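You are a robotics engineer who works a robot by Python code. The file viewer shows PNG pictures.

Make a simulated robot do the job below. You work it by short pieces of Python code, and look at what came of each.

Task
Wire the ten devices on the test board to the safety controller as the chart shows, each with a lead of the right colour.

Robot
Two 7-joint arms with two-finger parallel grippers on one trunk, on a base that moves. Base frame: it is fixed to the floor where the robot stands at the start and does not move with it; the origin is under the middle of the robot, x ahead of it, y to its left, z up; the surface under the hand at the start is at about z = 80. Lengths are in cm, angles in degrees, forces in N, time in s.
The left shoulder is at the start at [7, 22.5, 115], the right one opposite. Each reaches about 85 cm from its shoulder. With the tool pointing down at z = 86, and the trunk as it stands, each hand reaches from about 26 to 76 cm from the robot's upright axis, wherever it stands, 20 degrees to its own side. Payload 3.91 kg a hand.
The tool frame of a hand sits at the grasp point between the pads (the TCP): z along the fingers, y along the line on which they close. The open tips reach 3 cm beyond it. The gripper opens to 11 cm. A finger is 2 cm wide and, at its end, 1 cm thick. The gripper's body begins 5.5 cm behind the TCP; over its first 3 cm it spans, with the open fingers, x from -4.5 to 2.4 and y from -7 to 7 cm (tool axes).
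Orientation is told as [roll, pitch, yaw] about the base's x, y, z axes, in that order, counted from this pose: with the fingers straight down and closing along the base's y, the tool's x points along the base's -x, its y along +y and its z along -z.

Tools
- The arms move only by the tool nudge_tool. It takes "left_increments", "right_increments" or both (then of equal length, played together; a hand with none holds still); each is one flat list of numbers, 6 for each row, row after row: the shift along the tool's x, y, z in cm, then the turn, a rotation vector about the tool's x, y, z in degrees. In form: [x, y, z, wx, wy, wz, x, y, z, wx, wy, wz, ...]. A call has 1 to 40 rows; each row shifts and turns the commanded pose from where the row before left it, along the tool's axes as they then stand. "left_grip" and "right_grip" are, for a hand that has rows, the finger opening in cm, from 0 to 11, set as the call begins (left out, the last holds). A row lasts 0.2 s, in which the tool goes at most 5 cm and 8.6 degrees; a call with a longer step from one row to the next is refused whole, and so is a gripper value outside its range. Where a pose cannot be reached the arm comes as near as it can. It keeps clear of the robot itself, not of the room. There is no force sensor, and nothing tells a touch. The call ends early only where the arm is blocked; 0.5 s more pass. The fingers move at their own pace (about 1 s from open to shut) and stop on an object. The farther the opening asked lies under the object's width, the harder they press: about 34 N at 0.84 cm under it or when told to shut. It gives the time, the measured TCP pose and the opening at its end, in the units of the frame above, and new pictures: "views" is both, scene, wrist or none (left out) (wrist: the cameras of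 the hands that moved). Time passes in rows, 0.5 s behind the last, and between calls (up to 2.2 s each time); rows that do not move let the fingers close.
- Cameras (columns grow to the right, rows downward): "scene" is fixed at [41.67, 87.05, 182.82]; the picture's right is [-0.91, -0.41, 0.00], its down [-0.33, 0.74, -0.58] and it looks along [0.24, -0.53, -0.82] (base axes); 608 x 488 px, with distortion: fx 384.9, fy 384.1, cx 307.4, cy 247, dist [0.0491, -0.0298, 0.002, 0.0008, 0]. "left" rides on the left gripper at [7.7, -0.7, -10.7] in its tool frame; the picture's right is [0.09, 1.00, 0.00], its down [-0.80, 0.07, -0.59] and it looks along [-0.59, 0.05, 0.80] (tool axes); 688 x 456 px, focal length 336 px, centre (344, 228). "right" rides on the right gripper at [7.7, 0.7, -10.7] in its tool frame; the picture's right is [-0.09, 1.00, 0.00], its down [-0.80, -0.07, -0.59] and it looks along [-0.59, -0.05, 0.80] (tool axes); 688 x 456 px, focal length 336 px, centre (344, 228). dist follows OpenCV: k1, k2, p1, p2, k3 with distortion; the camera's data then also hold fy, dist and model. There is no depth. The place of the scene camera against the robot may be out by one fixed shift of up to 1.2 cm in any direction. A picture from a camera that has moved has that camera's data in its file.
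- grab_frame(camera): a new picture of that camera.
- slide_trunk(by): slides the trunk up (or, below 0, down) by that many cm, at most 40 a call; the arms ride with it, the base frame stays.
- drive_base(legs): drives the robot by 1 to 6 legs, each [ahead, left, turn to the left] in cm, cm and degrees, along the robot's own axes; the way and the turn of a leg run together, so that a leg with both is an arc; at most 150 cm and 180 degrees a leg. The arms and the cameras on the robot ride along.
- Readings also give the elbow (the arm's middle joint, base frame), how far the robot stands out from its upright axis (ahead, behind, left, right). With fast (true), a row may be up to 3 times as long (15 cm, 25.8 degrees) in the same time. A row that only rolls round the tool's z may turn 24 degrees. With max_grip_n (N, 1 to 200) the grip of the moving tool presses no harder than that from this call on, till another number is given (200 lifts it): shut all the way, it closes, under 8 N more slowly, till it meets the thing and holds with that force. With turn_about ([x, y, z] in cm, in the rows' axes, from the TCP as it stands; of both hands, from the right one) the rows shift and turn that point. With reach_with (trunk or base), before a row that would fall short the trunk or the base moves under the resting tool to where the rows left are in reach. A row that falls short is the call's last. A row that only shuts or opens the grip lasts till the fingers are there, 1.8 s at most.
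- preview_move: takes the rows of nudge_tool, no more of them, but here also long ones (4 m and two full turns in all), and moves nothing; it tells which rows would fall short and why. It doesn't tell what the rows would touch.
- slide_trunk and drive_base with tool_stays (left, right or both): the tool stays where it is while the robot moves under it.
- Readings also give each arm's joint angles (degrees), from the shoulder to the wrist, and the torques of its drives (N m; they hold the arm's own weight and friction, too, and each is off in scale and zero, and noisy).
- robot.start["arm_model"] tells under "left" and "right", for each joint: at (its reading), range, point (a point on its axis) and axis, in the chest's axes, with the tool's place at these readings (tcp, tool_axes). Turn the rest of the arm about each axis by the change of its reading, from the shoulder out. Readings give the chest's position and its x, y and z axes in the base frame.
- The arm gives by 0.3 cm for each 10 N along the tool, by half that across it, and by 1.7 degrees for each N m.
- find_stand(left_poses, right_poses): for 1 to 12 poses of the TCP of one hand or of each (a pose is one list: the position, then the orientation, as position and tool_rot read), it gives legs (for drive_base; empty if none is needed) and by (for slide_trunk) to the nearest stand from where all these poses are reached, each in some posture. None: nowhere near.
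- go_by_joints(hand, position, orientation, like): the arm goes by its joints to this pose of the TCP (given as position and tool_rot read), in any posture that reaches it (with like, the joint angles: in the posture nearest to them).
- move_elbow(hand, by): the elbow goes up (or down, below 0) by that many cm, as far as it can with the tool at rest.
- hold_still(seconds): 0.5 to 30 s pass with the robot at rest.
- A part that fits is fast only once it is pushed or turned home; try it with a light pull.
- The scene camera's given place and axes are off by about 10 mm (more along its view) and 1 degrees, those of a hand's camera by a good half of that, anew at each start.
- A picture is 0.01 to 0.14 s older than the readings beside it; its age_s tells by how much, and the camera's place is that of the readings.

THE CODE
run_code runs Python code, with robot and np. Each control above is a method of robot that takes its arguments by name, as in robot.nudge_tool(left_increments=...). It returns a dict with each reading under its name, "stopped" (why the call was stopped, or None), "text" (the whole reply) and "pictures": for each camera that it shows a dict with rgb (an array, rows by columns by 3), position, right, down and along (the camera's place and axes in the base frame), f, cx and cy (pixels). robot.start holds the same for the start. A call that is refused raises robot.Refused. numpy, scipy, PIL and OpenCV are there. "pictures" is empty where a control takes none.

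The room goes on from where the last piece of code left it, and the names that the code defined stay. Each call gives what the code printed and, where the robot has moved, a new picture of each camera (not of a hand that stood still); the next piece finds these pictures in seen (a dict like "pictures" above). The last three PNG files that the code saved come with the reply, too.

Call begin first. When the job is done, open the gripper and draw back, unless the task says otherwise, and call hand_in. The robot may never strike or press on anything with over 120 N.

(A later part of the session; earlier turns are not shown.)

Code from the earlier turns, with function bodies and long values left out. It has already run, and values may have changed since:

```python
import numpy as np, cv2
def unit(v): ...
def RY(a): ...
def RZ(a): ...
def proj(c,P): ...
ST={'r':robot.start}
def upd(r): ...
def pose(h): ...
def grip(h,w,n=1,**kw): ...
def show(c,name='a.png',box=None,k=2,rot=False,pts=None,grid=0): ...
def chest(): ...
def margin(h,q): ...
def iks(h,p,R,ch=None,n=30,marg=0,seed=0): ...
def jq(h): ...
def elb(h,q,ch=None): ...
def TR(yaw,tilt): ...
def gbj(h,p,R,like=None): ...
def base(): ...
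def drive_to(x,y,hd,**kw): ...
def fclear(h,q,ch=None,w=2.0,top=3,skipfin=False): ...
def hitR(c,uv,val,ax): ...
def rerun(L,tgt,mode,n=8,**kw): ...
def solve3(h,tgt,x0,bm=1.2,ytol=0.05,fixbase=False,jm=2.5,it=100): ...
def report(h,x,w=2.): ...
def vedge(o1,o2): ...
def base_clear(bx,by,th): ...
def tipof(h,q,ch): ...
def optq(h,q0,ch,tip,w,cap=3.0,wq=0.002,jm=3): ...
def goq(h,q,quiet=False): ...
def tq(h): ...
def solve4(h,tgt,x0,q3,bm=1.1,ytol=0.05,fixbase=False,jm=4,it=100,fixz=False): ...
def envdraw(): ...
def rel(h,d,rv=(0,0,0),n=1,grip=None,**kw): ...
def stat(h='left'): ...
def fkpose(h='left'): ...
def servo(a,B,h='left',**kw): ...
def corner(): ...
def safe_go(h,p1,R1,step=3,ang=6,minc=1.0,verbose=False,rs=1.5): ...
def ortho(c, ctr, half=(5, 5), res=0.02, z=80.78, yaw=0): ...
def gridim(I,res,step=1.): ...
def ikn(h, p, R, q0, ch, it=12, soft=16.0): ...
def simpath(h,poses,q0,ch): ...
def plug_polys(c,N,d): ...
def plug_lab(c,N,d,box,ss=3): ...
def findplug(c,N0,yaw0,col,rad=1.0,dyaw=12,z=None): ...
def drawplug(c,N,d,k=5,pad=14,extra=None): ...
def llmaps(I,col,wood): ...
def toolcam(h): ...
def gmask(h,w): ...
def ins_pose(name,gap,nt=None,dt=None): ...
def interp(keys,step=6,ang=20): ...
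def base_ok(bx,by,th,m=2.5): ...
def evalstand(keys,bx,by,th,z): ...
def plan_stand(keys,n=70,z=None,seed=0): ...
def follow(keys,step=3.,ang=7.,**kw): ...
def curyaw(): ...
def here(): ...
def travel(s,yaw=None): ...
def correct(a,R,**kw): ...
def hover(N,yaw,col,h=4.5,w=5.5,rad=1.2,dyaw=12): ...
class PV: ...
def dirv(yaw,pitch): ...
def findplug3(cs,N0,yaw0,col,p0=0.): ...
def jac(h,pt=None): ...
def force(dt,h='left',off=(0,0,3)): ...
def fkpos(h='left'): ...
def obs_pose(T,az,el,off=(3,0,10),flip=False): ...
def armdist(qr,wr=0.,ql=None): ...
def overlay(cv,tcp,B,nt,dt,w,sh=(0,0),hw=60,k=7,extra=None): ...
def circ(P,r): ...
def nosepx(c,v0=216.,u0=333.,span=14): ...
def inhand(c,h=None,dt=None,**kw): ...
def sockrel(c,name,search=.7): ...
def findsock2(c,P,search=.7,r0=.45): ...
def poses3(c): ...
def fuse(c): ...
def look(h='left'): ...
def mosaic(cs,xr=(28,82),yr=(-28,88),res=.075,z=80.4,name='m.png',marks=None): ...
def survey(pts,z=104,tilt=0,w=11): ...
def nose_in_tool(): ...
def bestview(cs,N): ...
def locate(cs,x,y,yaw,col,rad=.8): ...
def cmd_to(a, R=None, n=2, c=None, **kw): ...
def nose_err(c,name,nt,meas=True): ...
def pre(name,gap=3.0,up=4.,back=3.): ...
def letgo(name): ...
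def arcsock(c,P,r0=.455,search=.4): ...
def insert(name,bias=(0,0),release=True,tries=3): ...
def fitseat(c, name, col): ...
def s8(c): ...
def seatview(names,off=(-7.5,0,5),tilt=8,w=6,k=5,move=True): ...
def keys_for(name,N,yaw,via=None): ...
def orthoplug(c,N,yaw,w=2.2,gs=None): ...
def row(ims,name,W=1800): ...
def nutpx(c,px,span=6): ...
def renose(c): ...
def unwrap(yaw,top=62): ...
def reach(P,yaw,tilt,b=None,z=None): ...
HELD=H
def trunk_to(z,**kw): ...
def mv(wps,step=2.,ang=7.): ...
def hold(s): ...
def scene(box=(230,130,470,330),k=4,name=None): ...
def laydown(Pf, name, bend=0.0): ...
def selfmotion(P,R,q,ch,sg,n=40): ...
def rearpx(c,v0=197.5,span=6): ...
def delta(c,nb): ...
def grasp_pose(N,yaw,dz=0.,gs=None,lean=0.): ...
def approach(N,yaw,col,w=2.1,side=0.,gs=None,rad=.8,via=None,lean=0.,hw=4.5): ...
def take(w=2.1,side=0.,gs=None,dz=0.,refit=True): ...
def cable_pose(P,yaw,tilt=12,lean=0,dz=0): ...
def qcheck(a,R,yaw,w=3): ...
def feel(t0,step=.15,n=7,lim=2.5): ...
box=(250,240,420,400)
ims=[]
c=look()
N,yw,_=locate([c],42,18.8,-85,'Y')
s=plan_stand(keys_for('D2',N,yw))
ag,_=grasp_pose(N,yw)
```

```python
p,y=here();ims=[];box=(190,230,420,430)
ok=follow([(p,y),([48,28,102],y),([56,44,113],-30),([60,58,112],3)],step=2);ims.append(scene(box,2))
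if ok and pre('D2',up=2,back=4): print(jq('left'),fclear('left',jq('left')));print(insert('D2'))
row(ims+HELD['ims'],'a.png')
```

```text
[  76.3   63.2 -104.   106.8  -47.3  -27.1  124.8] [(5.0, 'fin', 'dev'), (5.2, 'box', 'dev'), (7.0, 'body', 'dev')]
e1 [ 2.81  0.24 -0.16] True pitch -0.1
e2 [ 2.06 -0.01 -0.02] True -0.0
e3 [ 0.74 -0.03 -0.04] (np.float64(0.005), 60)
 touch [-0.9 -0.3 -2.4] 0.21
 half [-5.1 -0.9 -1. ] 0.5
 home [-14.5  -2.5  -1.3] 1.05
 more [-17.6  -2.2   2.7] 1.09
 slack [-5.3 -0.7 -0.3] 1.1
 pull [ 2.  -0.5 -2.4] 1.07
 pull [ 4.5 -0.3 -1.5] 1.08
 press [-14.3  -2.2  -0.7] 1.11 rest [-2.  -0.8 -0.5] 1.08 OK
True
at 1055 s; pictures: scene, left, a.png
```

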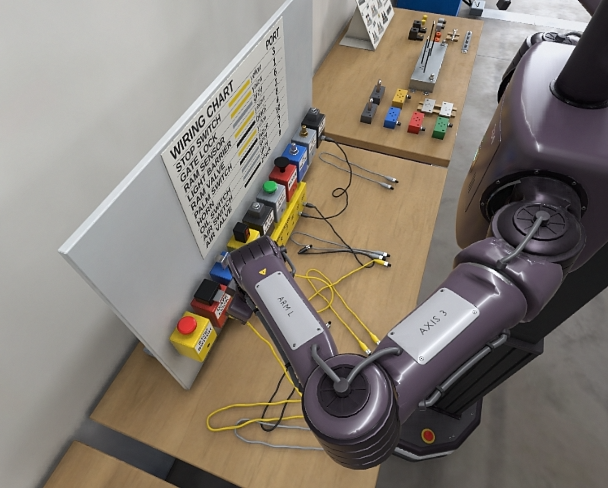

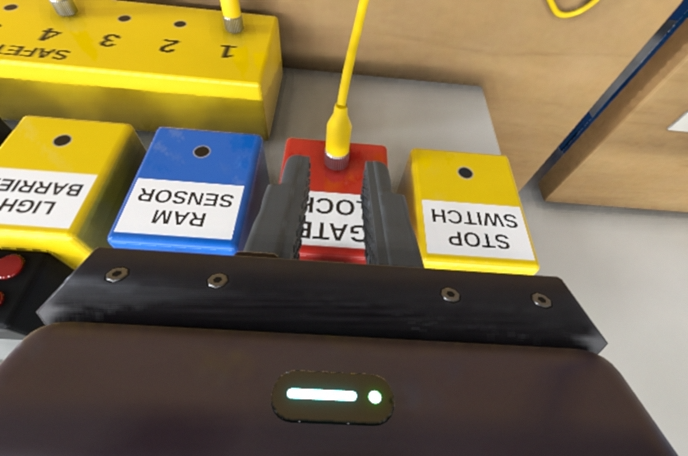

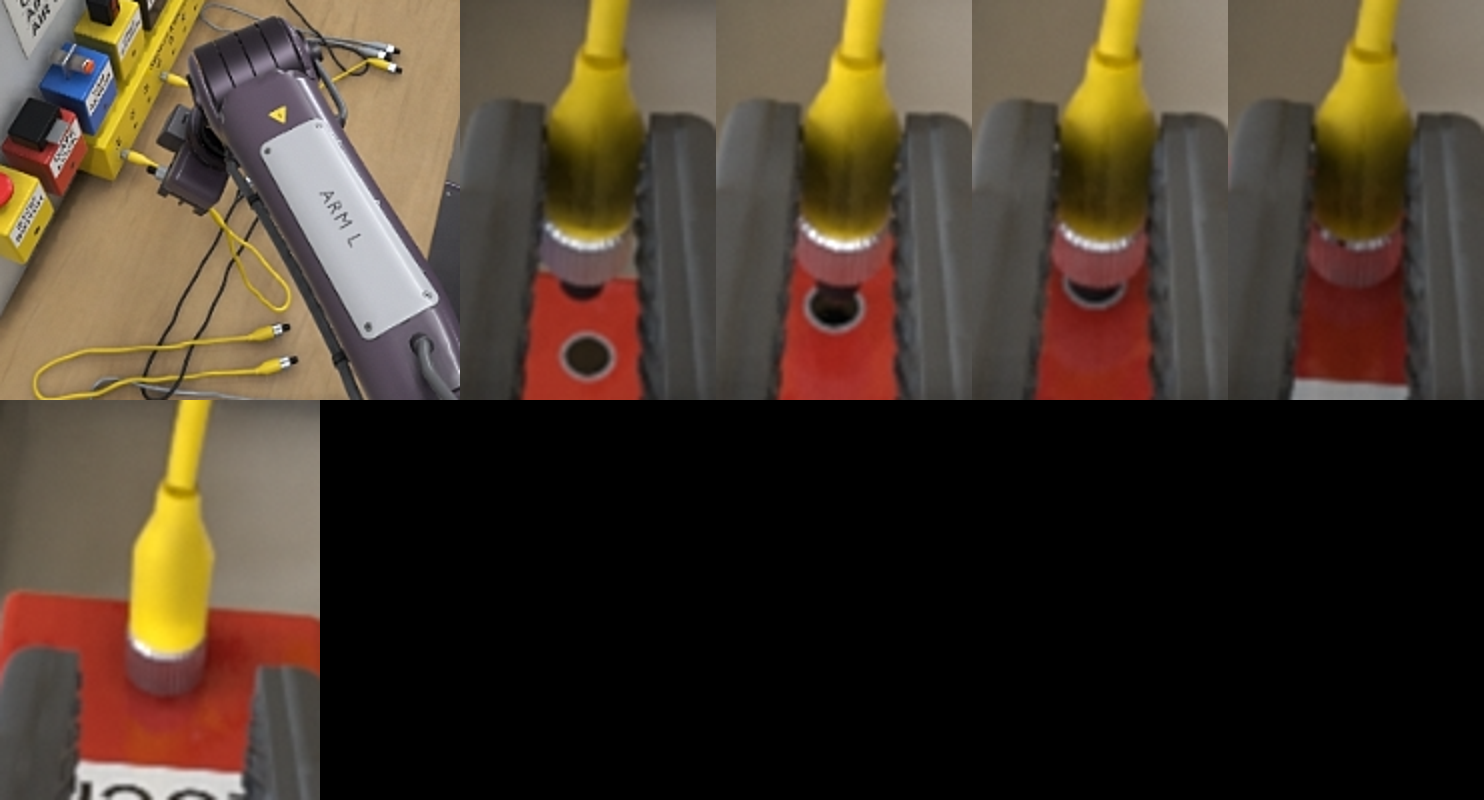

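```python
p,y=here();follow([(p,y),(p+[-6,0,3],3)])
SV=survey([(60,62),(48,62),(48,42),(60,40)],z=108);mosaic(SV,xr=(30,82),yr=(5,88),res=.06)
```

```text
skip 48 42 left hand would fall short: row 6 (row 6: joint 5, 7 at its end (1 is at the shoulder); short by 3.5 cm and 1.0 degrees; the last pose is in reach wit
at 1061 s; pictures: scene, left, m.png
```

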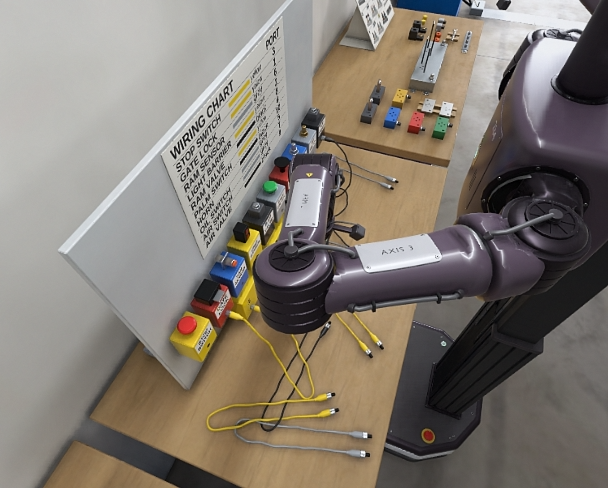

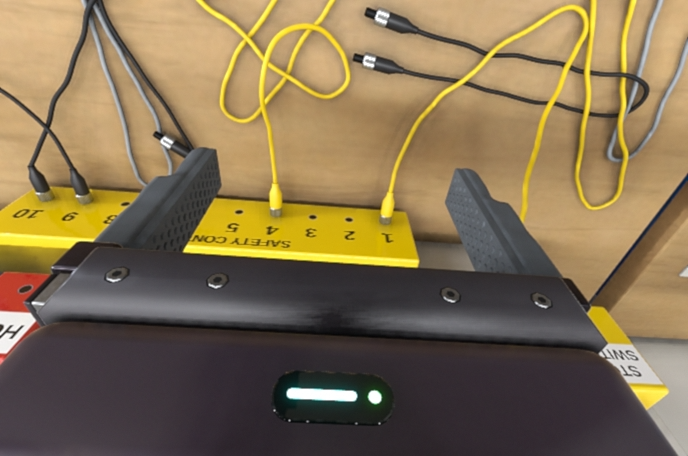

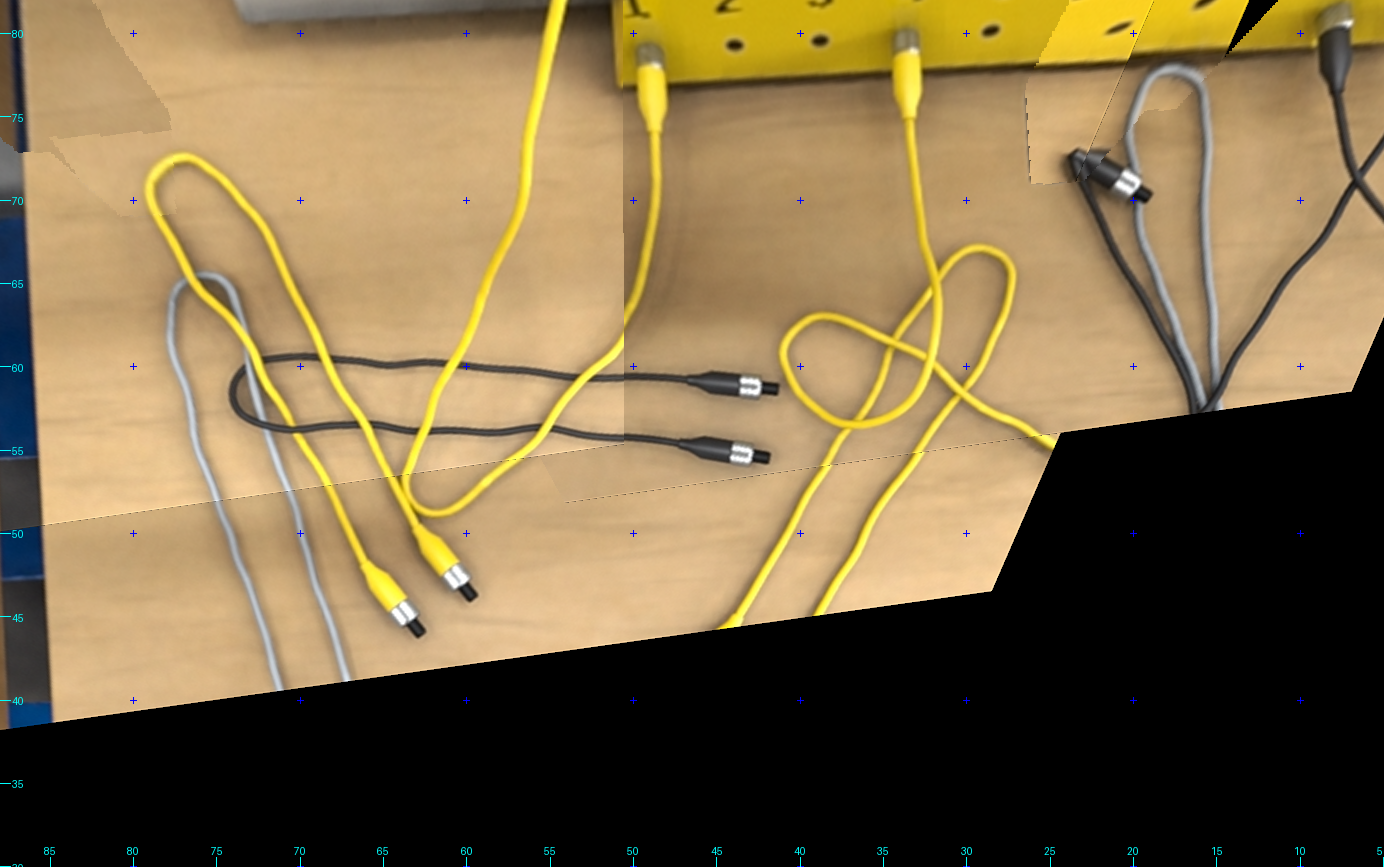

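```python
N,yw,_=locate(SV,46.2,59.7,-148,'Y');ag,_=grasp_pose(N,yw)
for b in([4,52,3],[4,45,3],[0,50,3]):
    print(b,base_ok(*b),evalstand([(ag+[0,0,12],yw),(ag,yw),(ag+[3,3,20],yw),([60,72,120],-60),([62,74,135],3)],*b,143)[0],reach([62,75,149],3,32,np.array(b,float),143))
```

```text
Y [45.97 59.59 80.75] -141.7 1.42
[4, 52, 3] True 8.339461261791683 (array([ 151.,   30., -128.,   88.,  -69.,   26.,  145.]), np.float64(0.0), 15)
[4, 45, 3] True 7.451650947979033 (array([ 152.,   37., -132.,   86.,  -69.,   25.,  135.]), np.float64(0.0), 15)
[0, 50, 3] True 2.0439147441212704 (array([ 145.,   27., -128.,   77.,  -69.,   26.,  138.]), np.float64(0.0), 15)
at 1061 s; pictures: none, as the robot has not moved
```

```python
src='''
def travel(s,yaw=None):
    b=base()
    if np.hypot(s[1]-b[0],s[2]-b[1])<.8 and abs(s[3]-b[2])<1 and abs(s[4]-chest()[0][2])<1.5: return True
    c,C=chest();p,y=here();t=c+C@[40,22,0];t[2]=max(min(108,c[2]-28),104);t[0]=min(t[0],62-max(0,s[1]-b[0]))
    y1=y if yaw is None else yaw+b[2]-s[3]
    if not follow([(p,y),([p[0]-2,p[1],max(p[2],t[2]-4)],y),(t,y1)],step=4,ang=8): return False
    dz=s[4]-chest()[0][2]
    if dz>1: upd(robot.slide_trunk(by=float(dz)))
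    safe_drive(*s[1:4])
    if dz<-1: upd(robot.slide_trunk(by=float(dz),tool_stays='left'))
    return True
def safe_drive(x,y,hd=3):
    b=base();s=np.array([x,y,hd],float)
    if not all(base_ok(*(b+(s-b)*t_),m=1.4) for t_ in np.linspace(0,1,16)[1:]):
        ok=lambda P,Q:all(base_ok(*(P+(Q-P)*t_),m=1.4) for t_ in np.linspace(0,1,16)[1:])
        for V in([np.array([s[0],b[1],hd])],[np.array([b[0],s[1],hd])],[np.array([4,b[1],hd]),np.array([4,s[1],hd])]):
            L=[b]+V+[s]
            if all(ok(P,Q) for P,Q in zip(L,L[1:])): break
        else: raise RuntimeError('no way')
        for v in V: drive_to(*v)
    drive_to(*s)
'''
open('lib30.py','w').write(src);exec(src)
print(travel([0,4,52,3,143],yaw=-100));ok=False
if approach(N,yw,'Y') and HELD['s']>.9: ok=take()
ims=HELD['ims'];box=(190,300,400,480)
if ok:
    p,y=here();ok=follow([(p,y),(p+[2,3,17],y),([58,72,120],-60)],step=1.5);ims.append(scene(box,2.4))
row(ims,'a.png')
```

```text
PREVIEW: left hand would fall short: row 3 (row 3: joint 5, 7 at its end (1 is at the shoulder); short by 0.7 cm and 6.0 degrees; another posture of the arm reaches the last pose; with reach_with the robot looks for a place from which the rows are in reach)
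False
plug [46.37 59.57 80.75] -140.5 score 1.5 [(11.4, 'body', 'table')]
refit [0.06 0.02 0.  ] 0.1 1.25
down: dz -0.01 F [-0.1 -0.2 -0.6]
width 1.36 1.35 h -2.78 nose [-2.79  0.15  4.13] [332.8 218.1] 110
at 1079 s; pictures: scene, left, a.png
```

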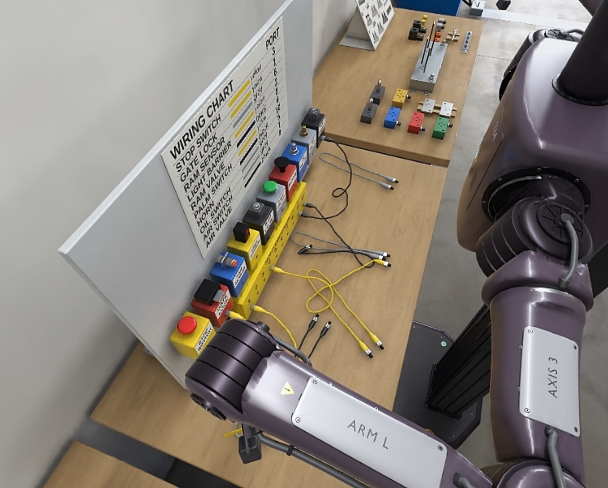

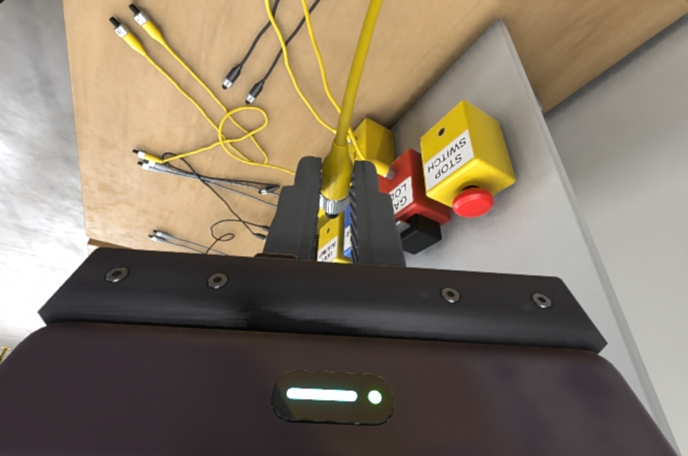

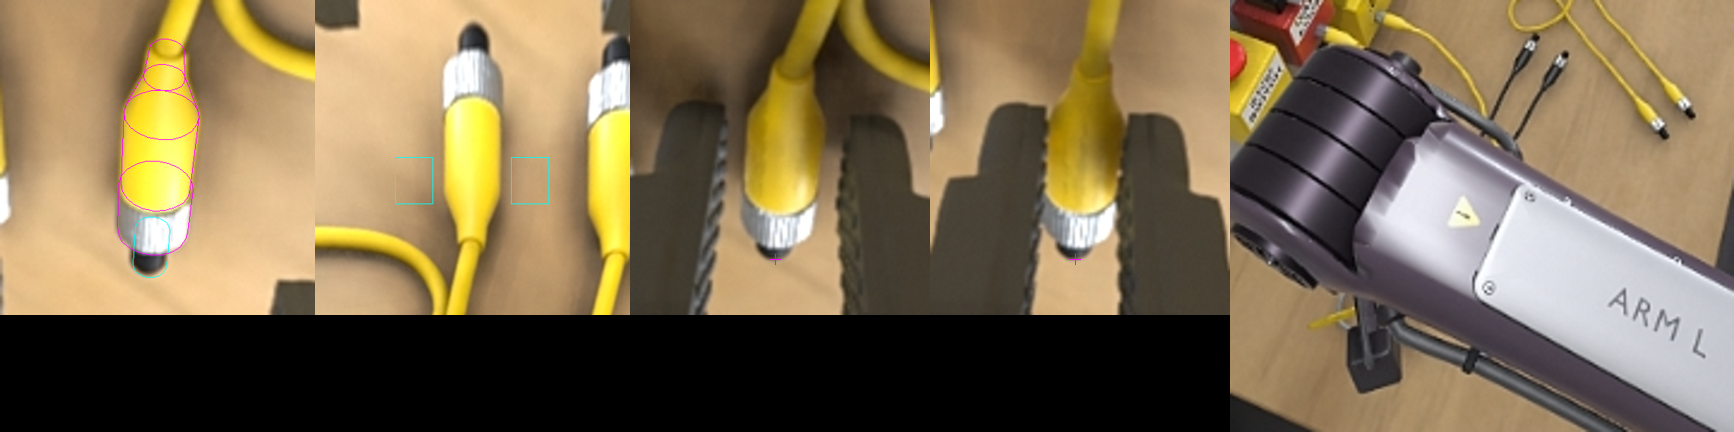

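```python
src='''
def shuffle(x,y,n=3,first='base'):
    b0=base();p0,B=pose('left')
    for i in range(1,n+1):
        t=b0[:2]+(np.array([x,y])-b0[:2])*i/n;d=np.r_[t-base()[:2],0]
        if first=='hand':
            if not mv([(p0-d,B)],step=2.5): return False
            drive_to(t[0],t[1],3)
        else:
            drive_to(t[0],t[1],3)
            if not mv([(p0,B)],step=2.5): return False
    return True
'''
open('lib31.py','w').write(src);exec(src)
print(jq('left'));print(follow([here(),([58,70,120],-10)],step=2))
print(shuffle(4,52,3),jq('left'),chest()[0]);ims=[]
trunk_to(143)
for P in([62,75,132],[63,76,141]):
    print(mv([(P,TR(3,26))],step=1.),jq('left'),ST['r']['left_elbow']);c=look();ims.append(scene((150,280,420,488),2.4))
row(ims,'a.png')
```

```text
[101.4  96.  -95.6 105.2 -82.4  17.8  38.5]
True
base [15.58 35.06  3.2 ]
base [ 9.62 43.24  3.1 ]
base [ 4.28 52.66  3.1 ]
True [ 98.2  42.4 -95.2 103.1 -74.  -10.2 136.4] [  4.26  52.05 141.96]
True [ 122.1   41.2 -110.3   96.6  -73.     3.   145. ] [29.12, 94.58, 155.51]
True [ 135.6   35.  -117.9   87.7  -73.8   16.5  141.2] [27.29, 91.56, 161.13]
at 1101 s; pictures: scene, right, left, a.png
```

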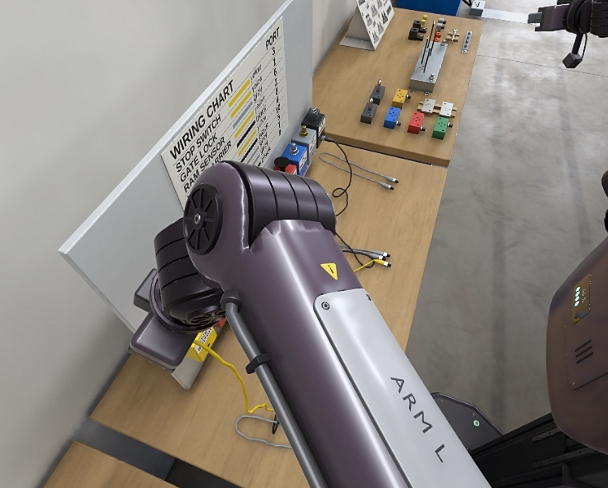

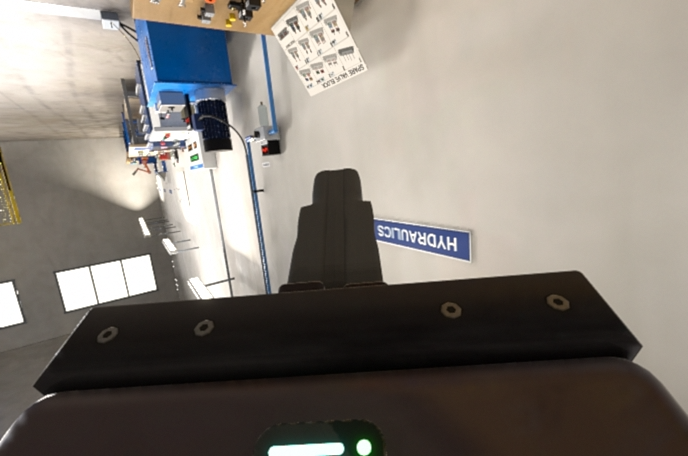

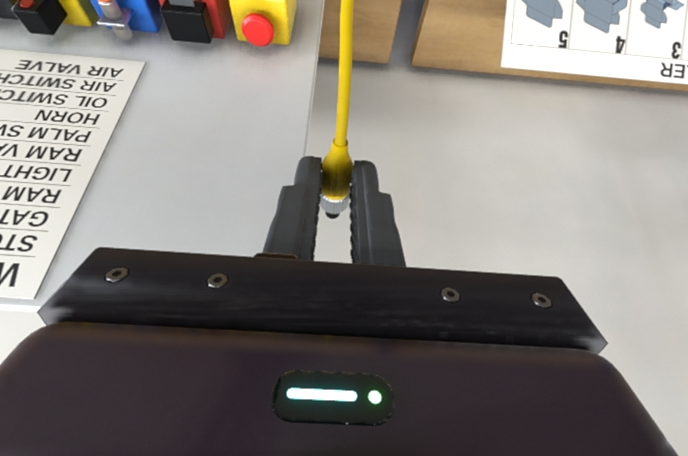

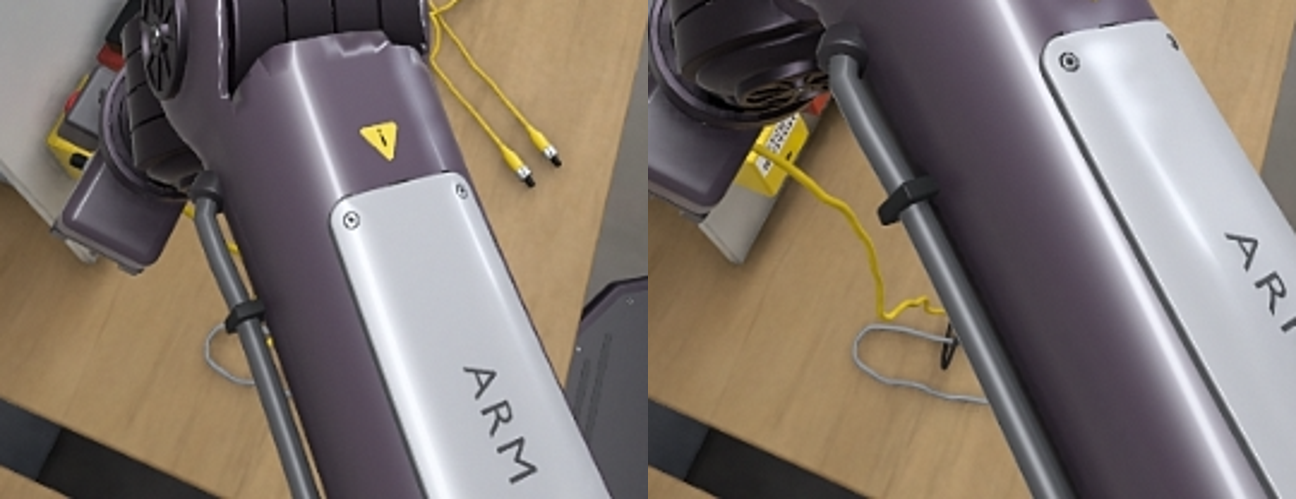

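```python
def look_pose(P,T,roll=0):
    z=unit(np.array(T,float)-P);x=unit(np.array([0,0,1.])-z*z[2]);R=np.c_[x,np.cross(z,x),z]@RZ(roll);return np.array(P,float),R@RY(18)
cc,CC=chest();best=[]
for roll in(0,180,90,-90):
    P_,R_=look_pose(cc+CC@[36,-38,-12],[58,70,85],roll);qs=iks('right',P_,R_,n=14)
    if qs: q=qs[0];best.append((margin('right',q),roll,q));print(roll,q.round(0),round(margin('right',q)),armdist(q),elb('right',q).round(0),fclear('right',q,top=1))
```

```text
0 [ 23. 125. -62. 112.  29.  67. -97.] 22 (np.float64(34.6), 'upper', 'upper') [  8.   4. 158.] [(37.4, 'body', 'board')]
180 [ 39. 114. -33. 117. -65.  46.  47.] 19 (np.float64(34.6), 'upper', 'upper') [  8.   2. 153.] [(36.4, 'body', 'board')]
90 [ 93. 122. -81. 126. -54.  38. -40.] 18 (np.float64(34.6), 'upper', 'upper') [ -1.   3. 143.] [(38.6, 'fin', 'dev')]
-90 [ -0. 133. -38. 106.  17.  79. 170.] 2 (np.float64(34.6), 'upper', 'upper') [ 15.   7. 163.] [(35.5, 'j6', 'board')]
at 1101 s; pictures: none, as the robot has not moved
```

```python
P_,R_=look_pose(cc+CC@[36,-38,-12],[58,70,85],90);q=[b for b in best if b[1]==90][0][2]
gbj('right',P_,R_,q);grip('right',11);cr=look('right');u=proj(cr,[57,68,86]);print(u);show(cr,'a.png',box=(u[0]-130,u[1]-110,u[0]+130,u[1]+110),k=4.5)
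```

```text
right gbj [ 42.32  15.93 131.13] [-52.1, 11.1, 149.6] [ 96.2 122.8 -83.3 125.6 -56.8  37.9 -42.3] elbow [-0.92, 3.42, 142.12]
[351.07 134.9 ]
at 1106 s; pictures: scene, right, a.png
```

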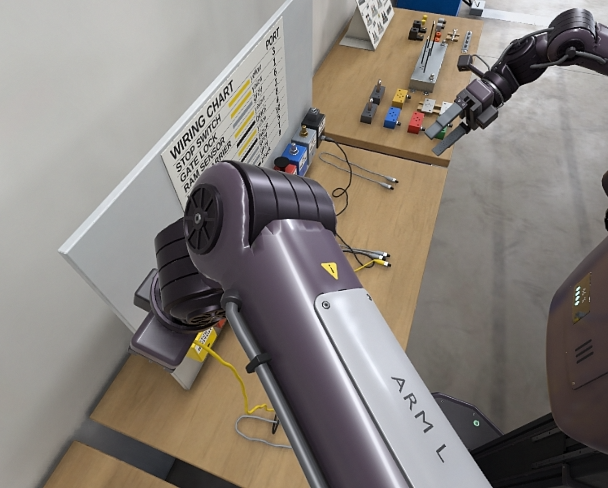

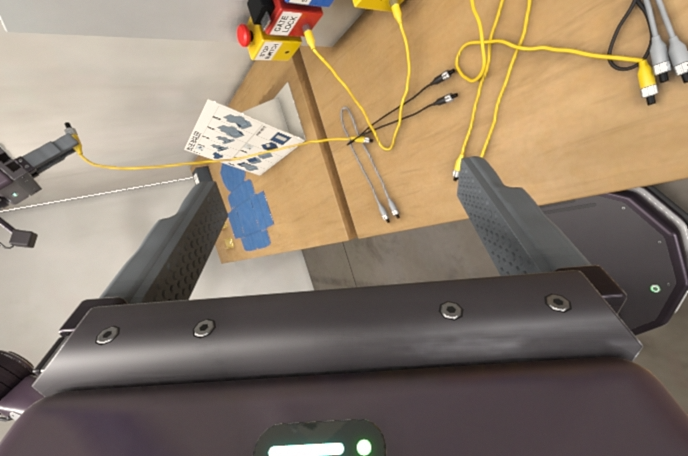

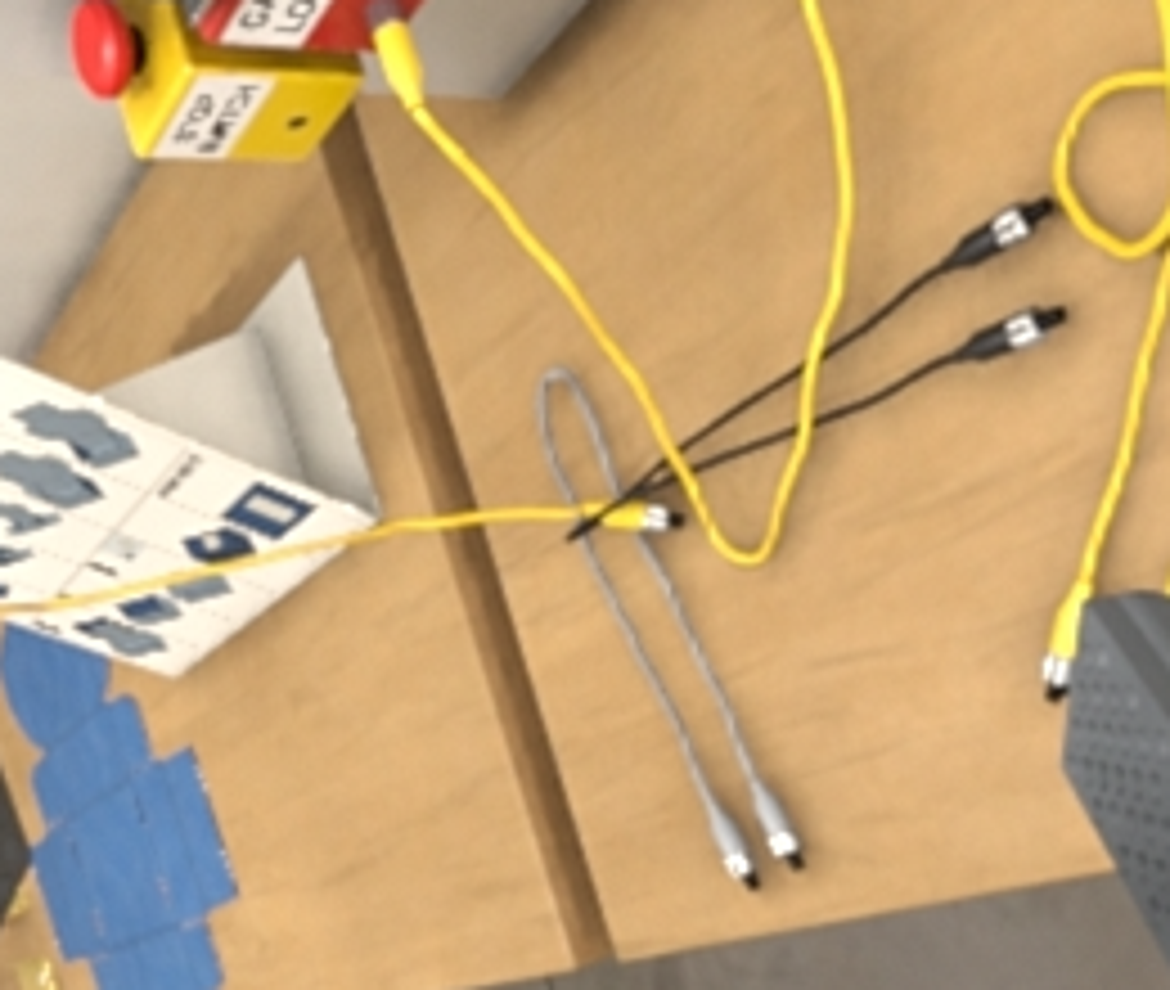

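```python
ims=[]
for P in([65,75,145],[66,74,150]):
    print(mv([(P,TR(3,32))],step=.7),ST['r']['left_elbow']);hold(1);cr=look('right');ims.append(show(cr,None,box=(u[0]-110,u[1]-80,u[0]+130,u[1]+90),k=3.5))
row(ims,'a.png')
```

```text
True [27.52, 90.59, 162.05]
True [27.39, 87.33, 164.37]
at 1114 s; pictures: scene, left, a.png
```

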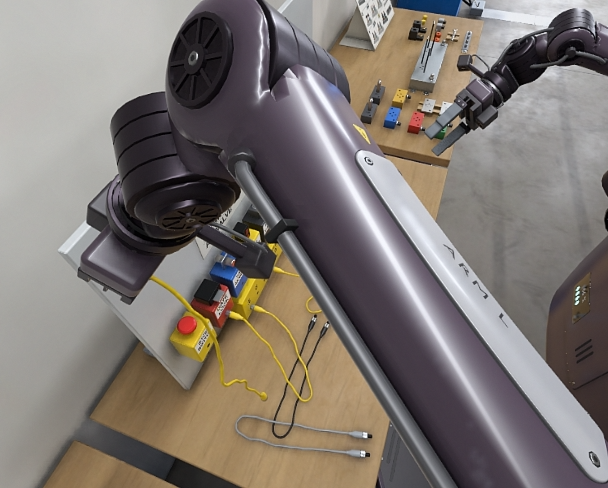

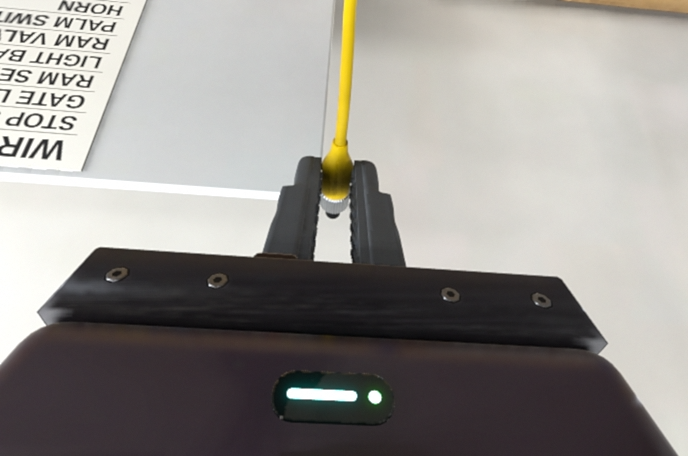

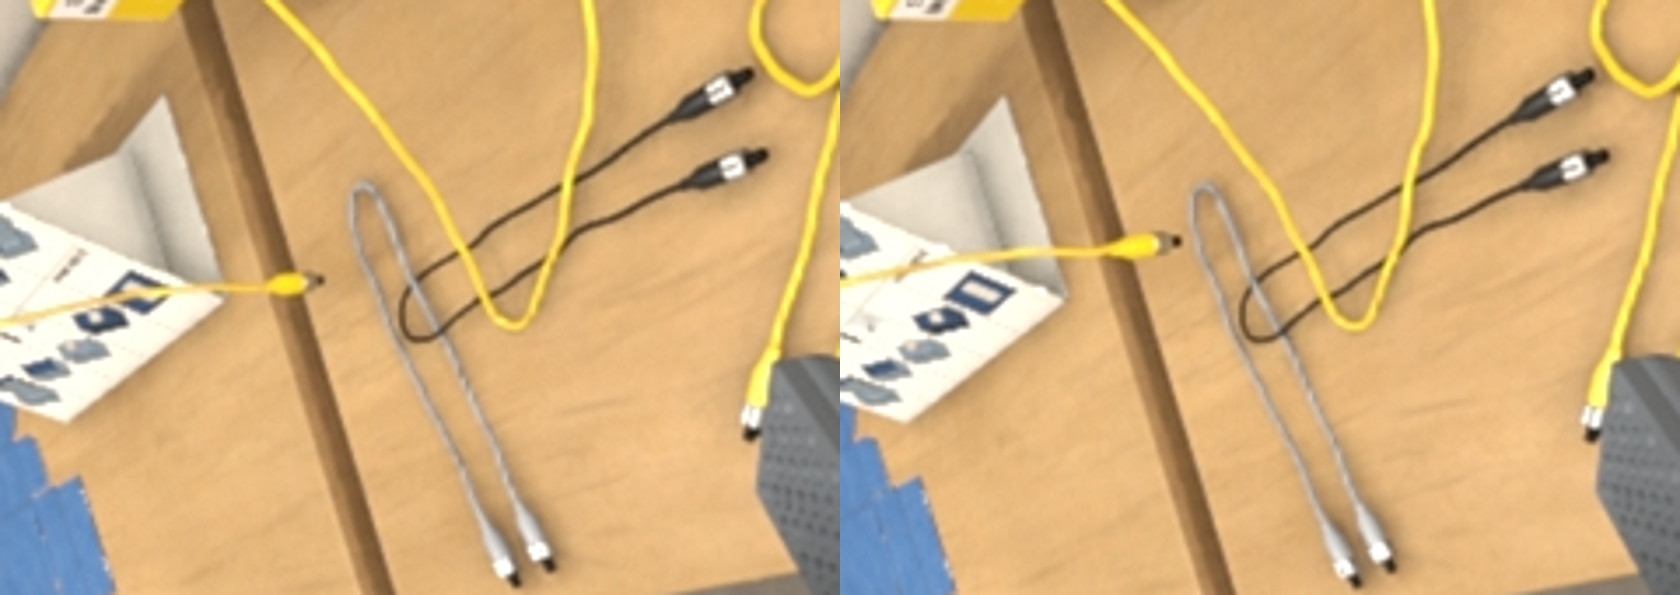

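```python
ims=[];box=(270,130,470,330)
drive_to(-9,52,3);drive_to(-11,-22,3);print(pose('left')[0],jq('left'));hold(6);ims.append(scene(box,2.5))
p=pose('left')[0]
print(mv([([52,-1,149],TR(3,32)),([52,0,140],TR(3,28)),([54,5,133],TR(3,24))],step=1.));ims.append(scene(box,2.5))
row(ims,'a.png');print(jq('left'))
```

```text
base [-9.18 52.07  3.2 ]
base [-10.98 -22.69   3.  ]
[ 50.63  -0.69 150.  ] [ 141.3   25.3 -119.2   74.1  -74.6   22.2  137.3]
True
[ 125.8   31.  -125.6   74.6  -63.7   17.3  134.3]
at 1135 s; pictures: scene, right, left, a.png
```

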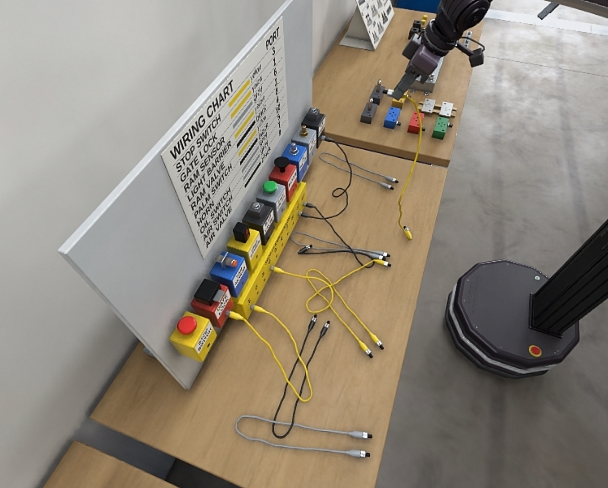

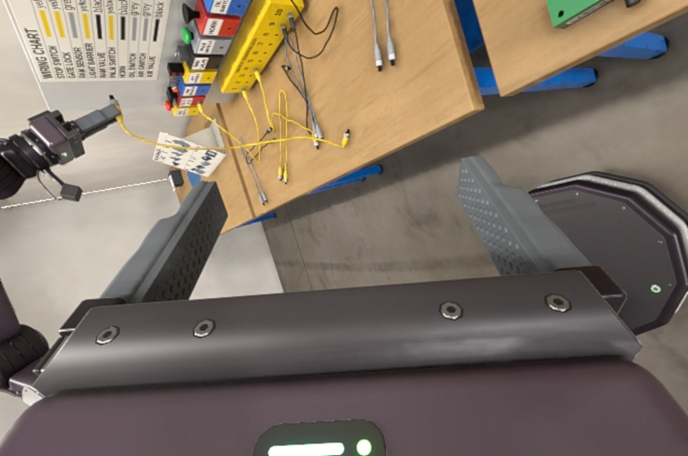

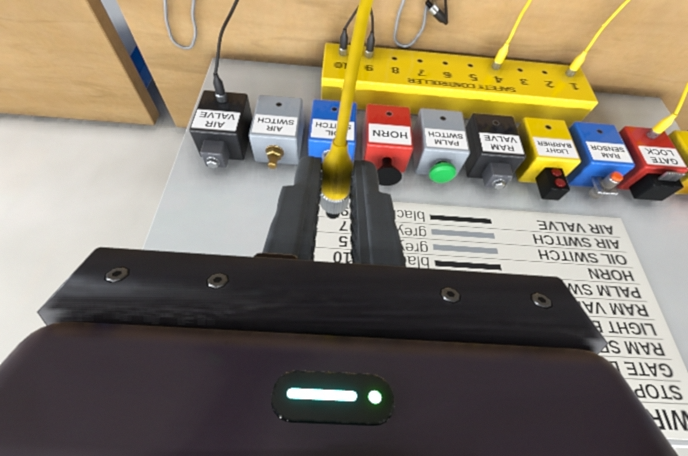

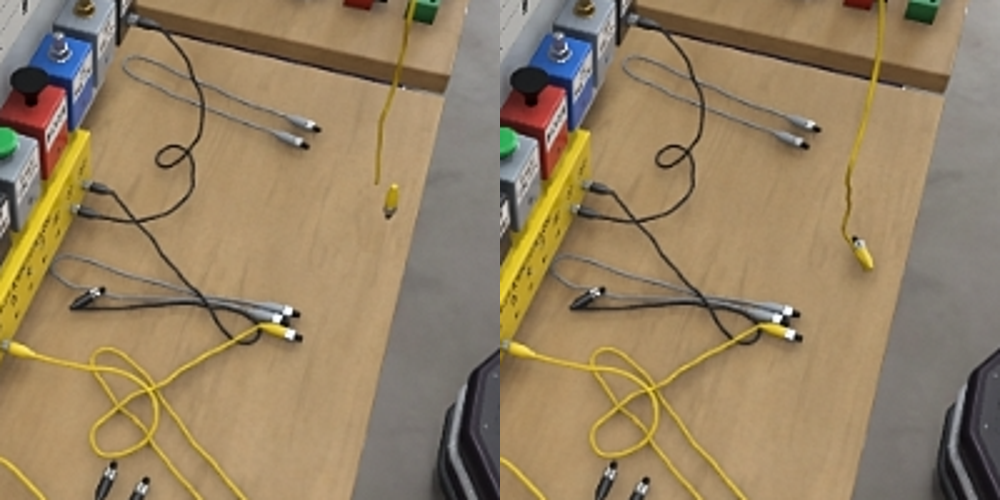

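```python
ims=[]
print(mv([([56,6,126],TR(3,22))],step=1.));drive_to(-1,-10,3);ims.append(scene(box,2.2))
print(mv([([61,14,118],TR(3,22))],step=1.5));drive_to(5,2,3);ims.append(scene(box,2.2));print(pose('left')[0],jq('left'))
print(mv([([60,26,106],TR(3,22))],step=1.5));drive_to(12,8,3);print(pose('left')[0],jq('left'))
print(mv([([58,32,99],TR(3,22))],step=1.5));drive_to(21,12,3);ims.append(scene(box,2.2));print(pose('left')[0],jq('left'))
row(ims,'a.png')
```

```text
True
base [ -1.66 -10.02   3.1 ]
True
base [5.08 2.33 3.  ]
[ 67.8  25.9 118. ] [ 109.8   33.2 -122.4   84.2  -56.1    1.3  141.9]
left at [ 59.79  25.73 106.21] [-0.1, -22.0, 3.0] err [-0.21 -0.27  0.21] 0.1 w 1.35
True
base [12.14  8.19  3.1 ]
[ 66.95  31.88 105.9 ] [  94.8   42.1 -120.7   96.5  -48.6  -17.   141.4]
left at [57.82 31.72 99.24] [-0.1, -22.0, 3.1] err [-0.18 -0.28  0.24] 0.1 w 1.35
True
base [21.31 11.59  3.2 ]
[66.85 35.54 99.11] [  84.9   49.4 -123.2  107.2  -40.   -30.9  138.6]
at 1155 s; pictures: scene, right, left, a.png
```

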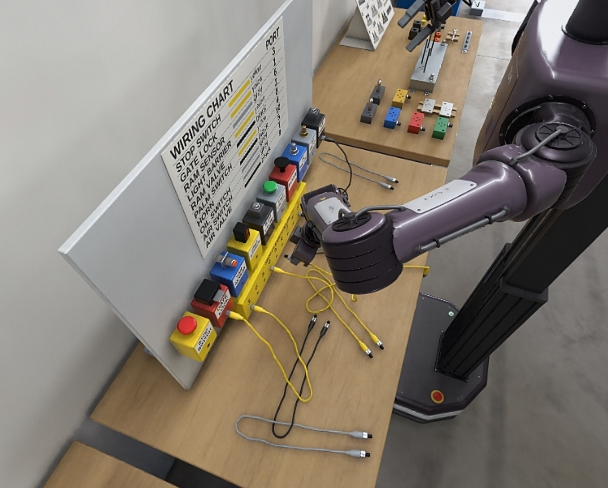

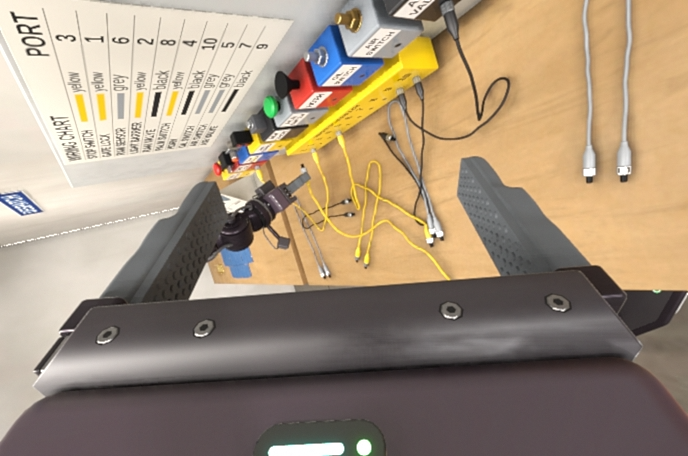

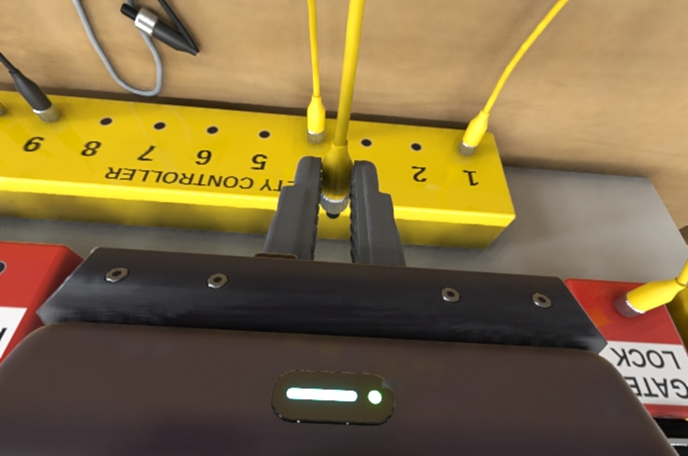

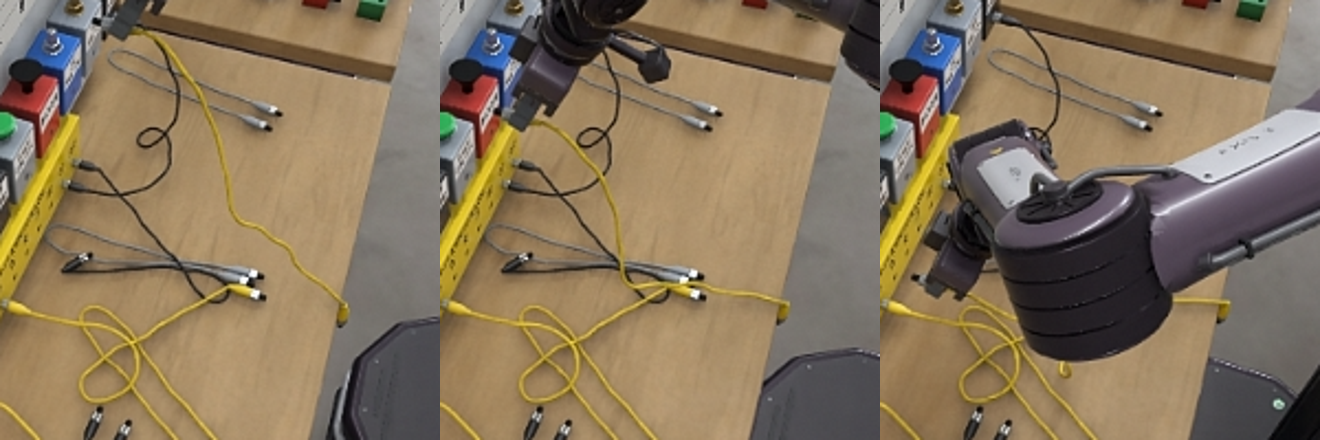

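```python
ims=[];box=(270,170,470,370)
print(mv([([58,36,101],TR(3,22))],step=2));drive_to(10,14,3)
def rview(T=[48,22,82],hw=110,k=2.4):
    cr=look('right');u=proj(cr,T);return show(cr,None,box=(u[0]-hw,u[1]-hw*.8,u[0]+hw,u[1]+hw*.8),k=k)
for P in([66,36,118],[71,34,128],[72,33,133]):
    print(mv([(P,TR(3,24))],step=1.),jq('left'));ims.append(scene(box,2.5))
row(ims,'a.png')
```

```text
True
base [10.19 14.18  3.1 ]
True [  99.8   44.1 -104.4  100.3  -67.3  -14.2  144.6]
True [ 110.    34.3 -102.    86.4  -75.4   -2.4  142.1]
True [ 119.8   28.8 -109.9   81.7  -73.6    7.5  143. ]
at 1171 s; pictures: scene, right, left, a.png
```

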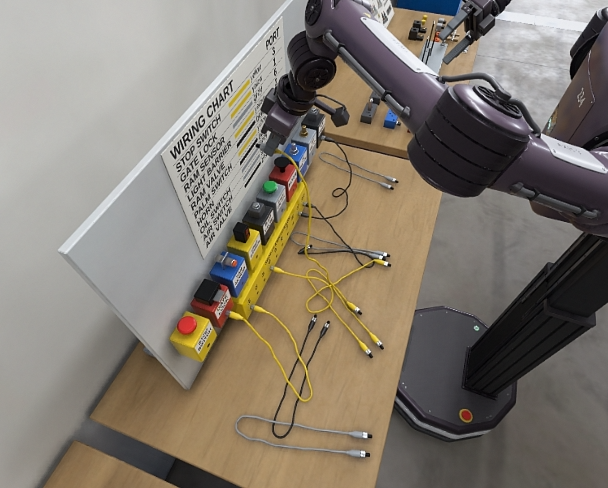

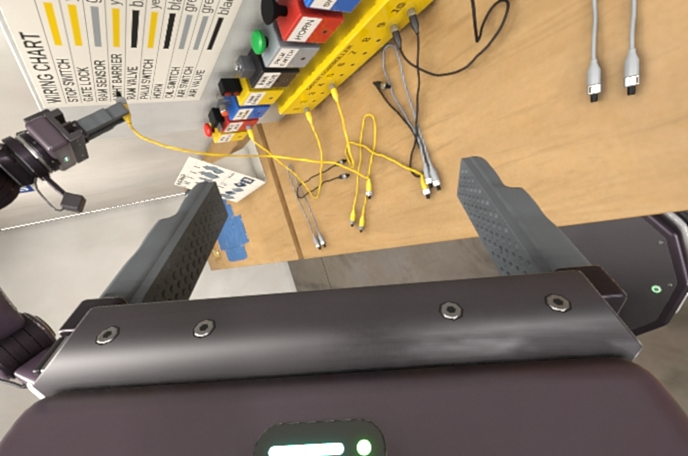

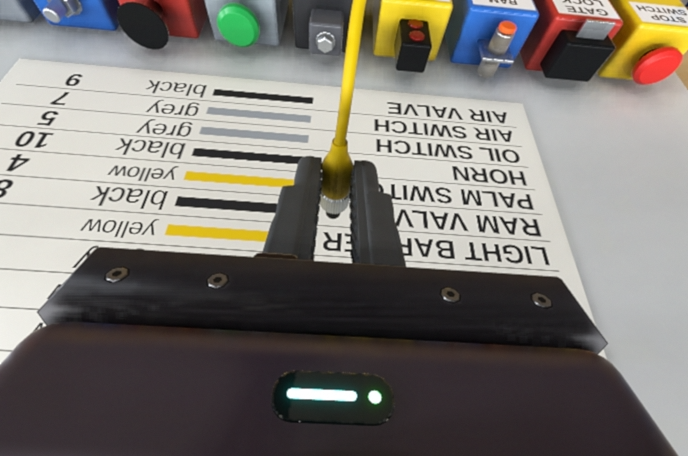

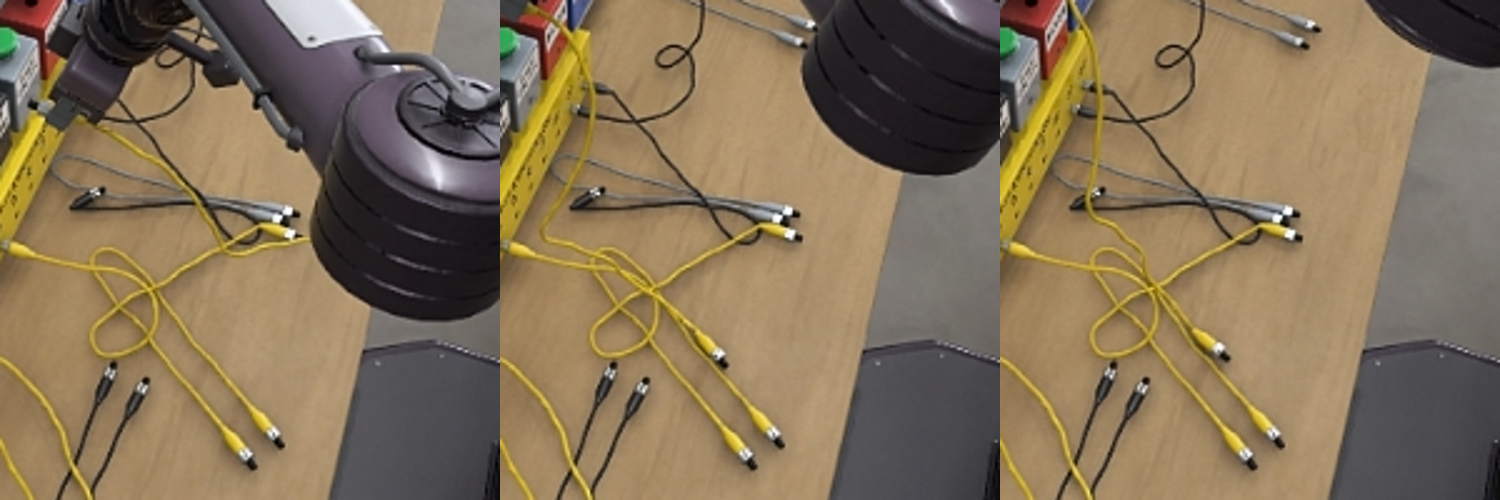

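```python
ims=[]
print(mv([([69,32,118],TR(3,22))],step=1.2));ims.append(scene(box,2.2))
print(mv([([67,34,100],TR(3,22))],step=1.2));ims.append(scene(box,2.2))
drive_to(22,13,3,tool_stays='left');print(pose('left')[0],jq('left'))
if base()[0]>18 and jq('left')[2]<-60 and pre('P3'): print(insert('P3'));ims+=HELD['ims'][1:]
row(ims,'a.png',W=2000)
```

```text
True
True
base [21.42 12.75  3.  ]
[66.7  34.   99.96] [  89.4   44.1 -126.4  109.3  -42.8  -30.7  147. ]
e1 [ 2.82  0.1  -0.05] True pitch -0.1
e2 [ 2.07  0.01 -0.07] True -0.1
e3 [ 0.6   0.07 -0.01] (np.float64(0.004), 60)
 touch [-4.8 -0.2  4. ] 0.22
 half [-6.5  0.2  5.4] 0.39
 home [-18.9  -1.3   8.4] 0.91
 slack [-6.3 -0.8  4.3] 0.89
 pull [ 0.6 -1.1  1.9] 0.88
 pull [ 5.9 -0.  -1.2] 0.85
 press [-18.7  -1.9   9.7] 0.86 rest [-2.8 -0.7  3.3] 0.95 OK
True
at 1195 s; pictures: scene, right, left, a.png
```

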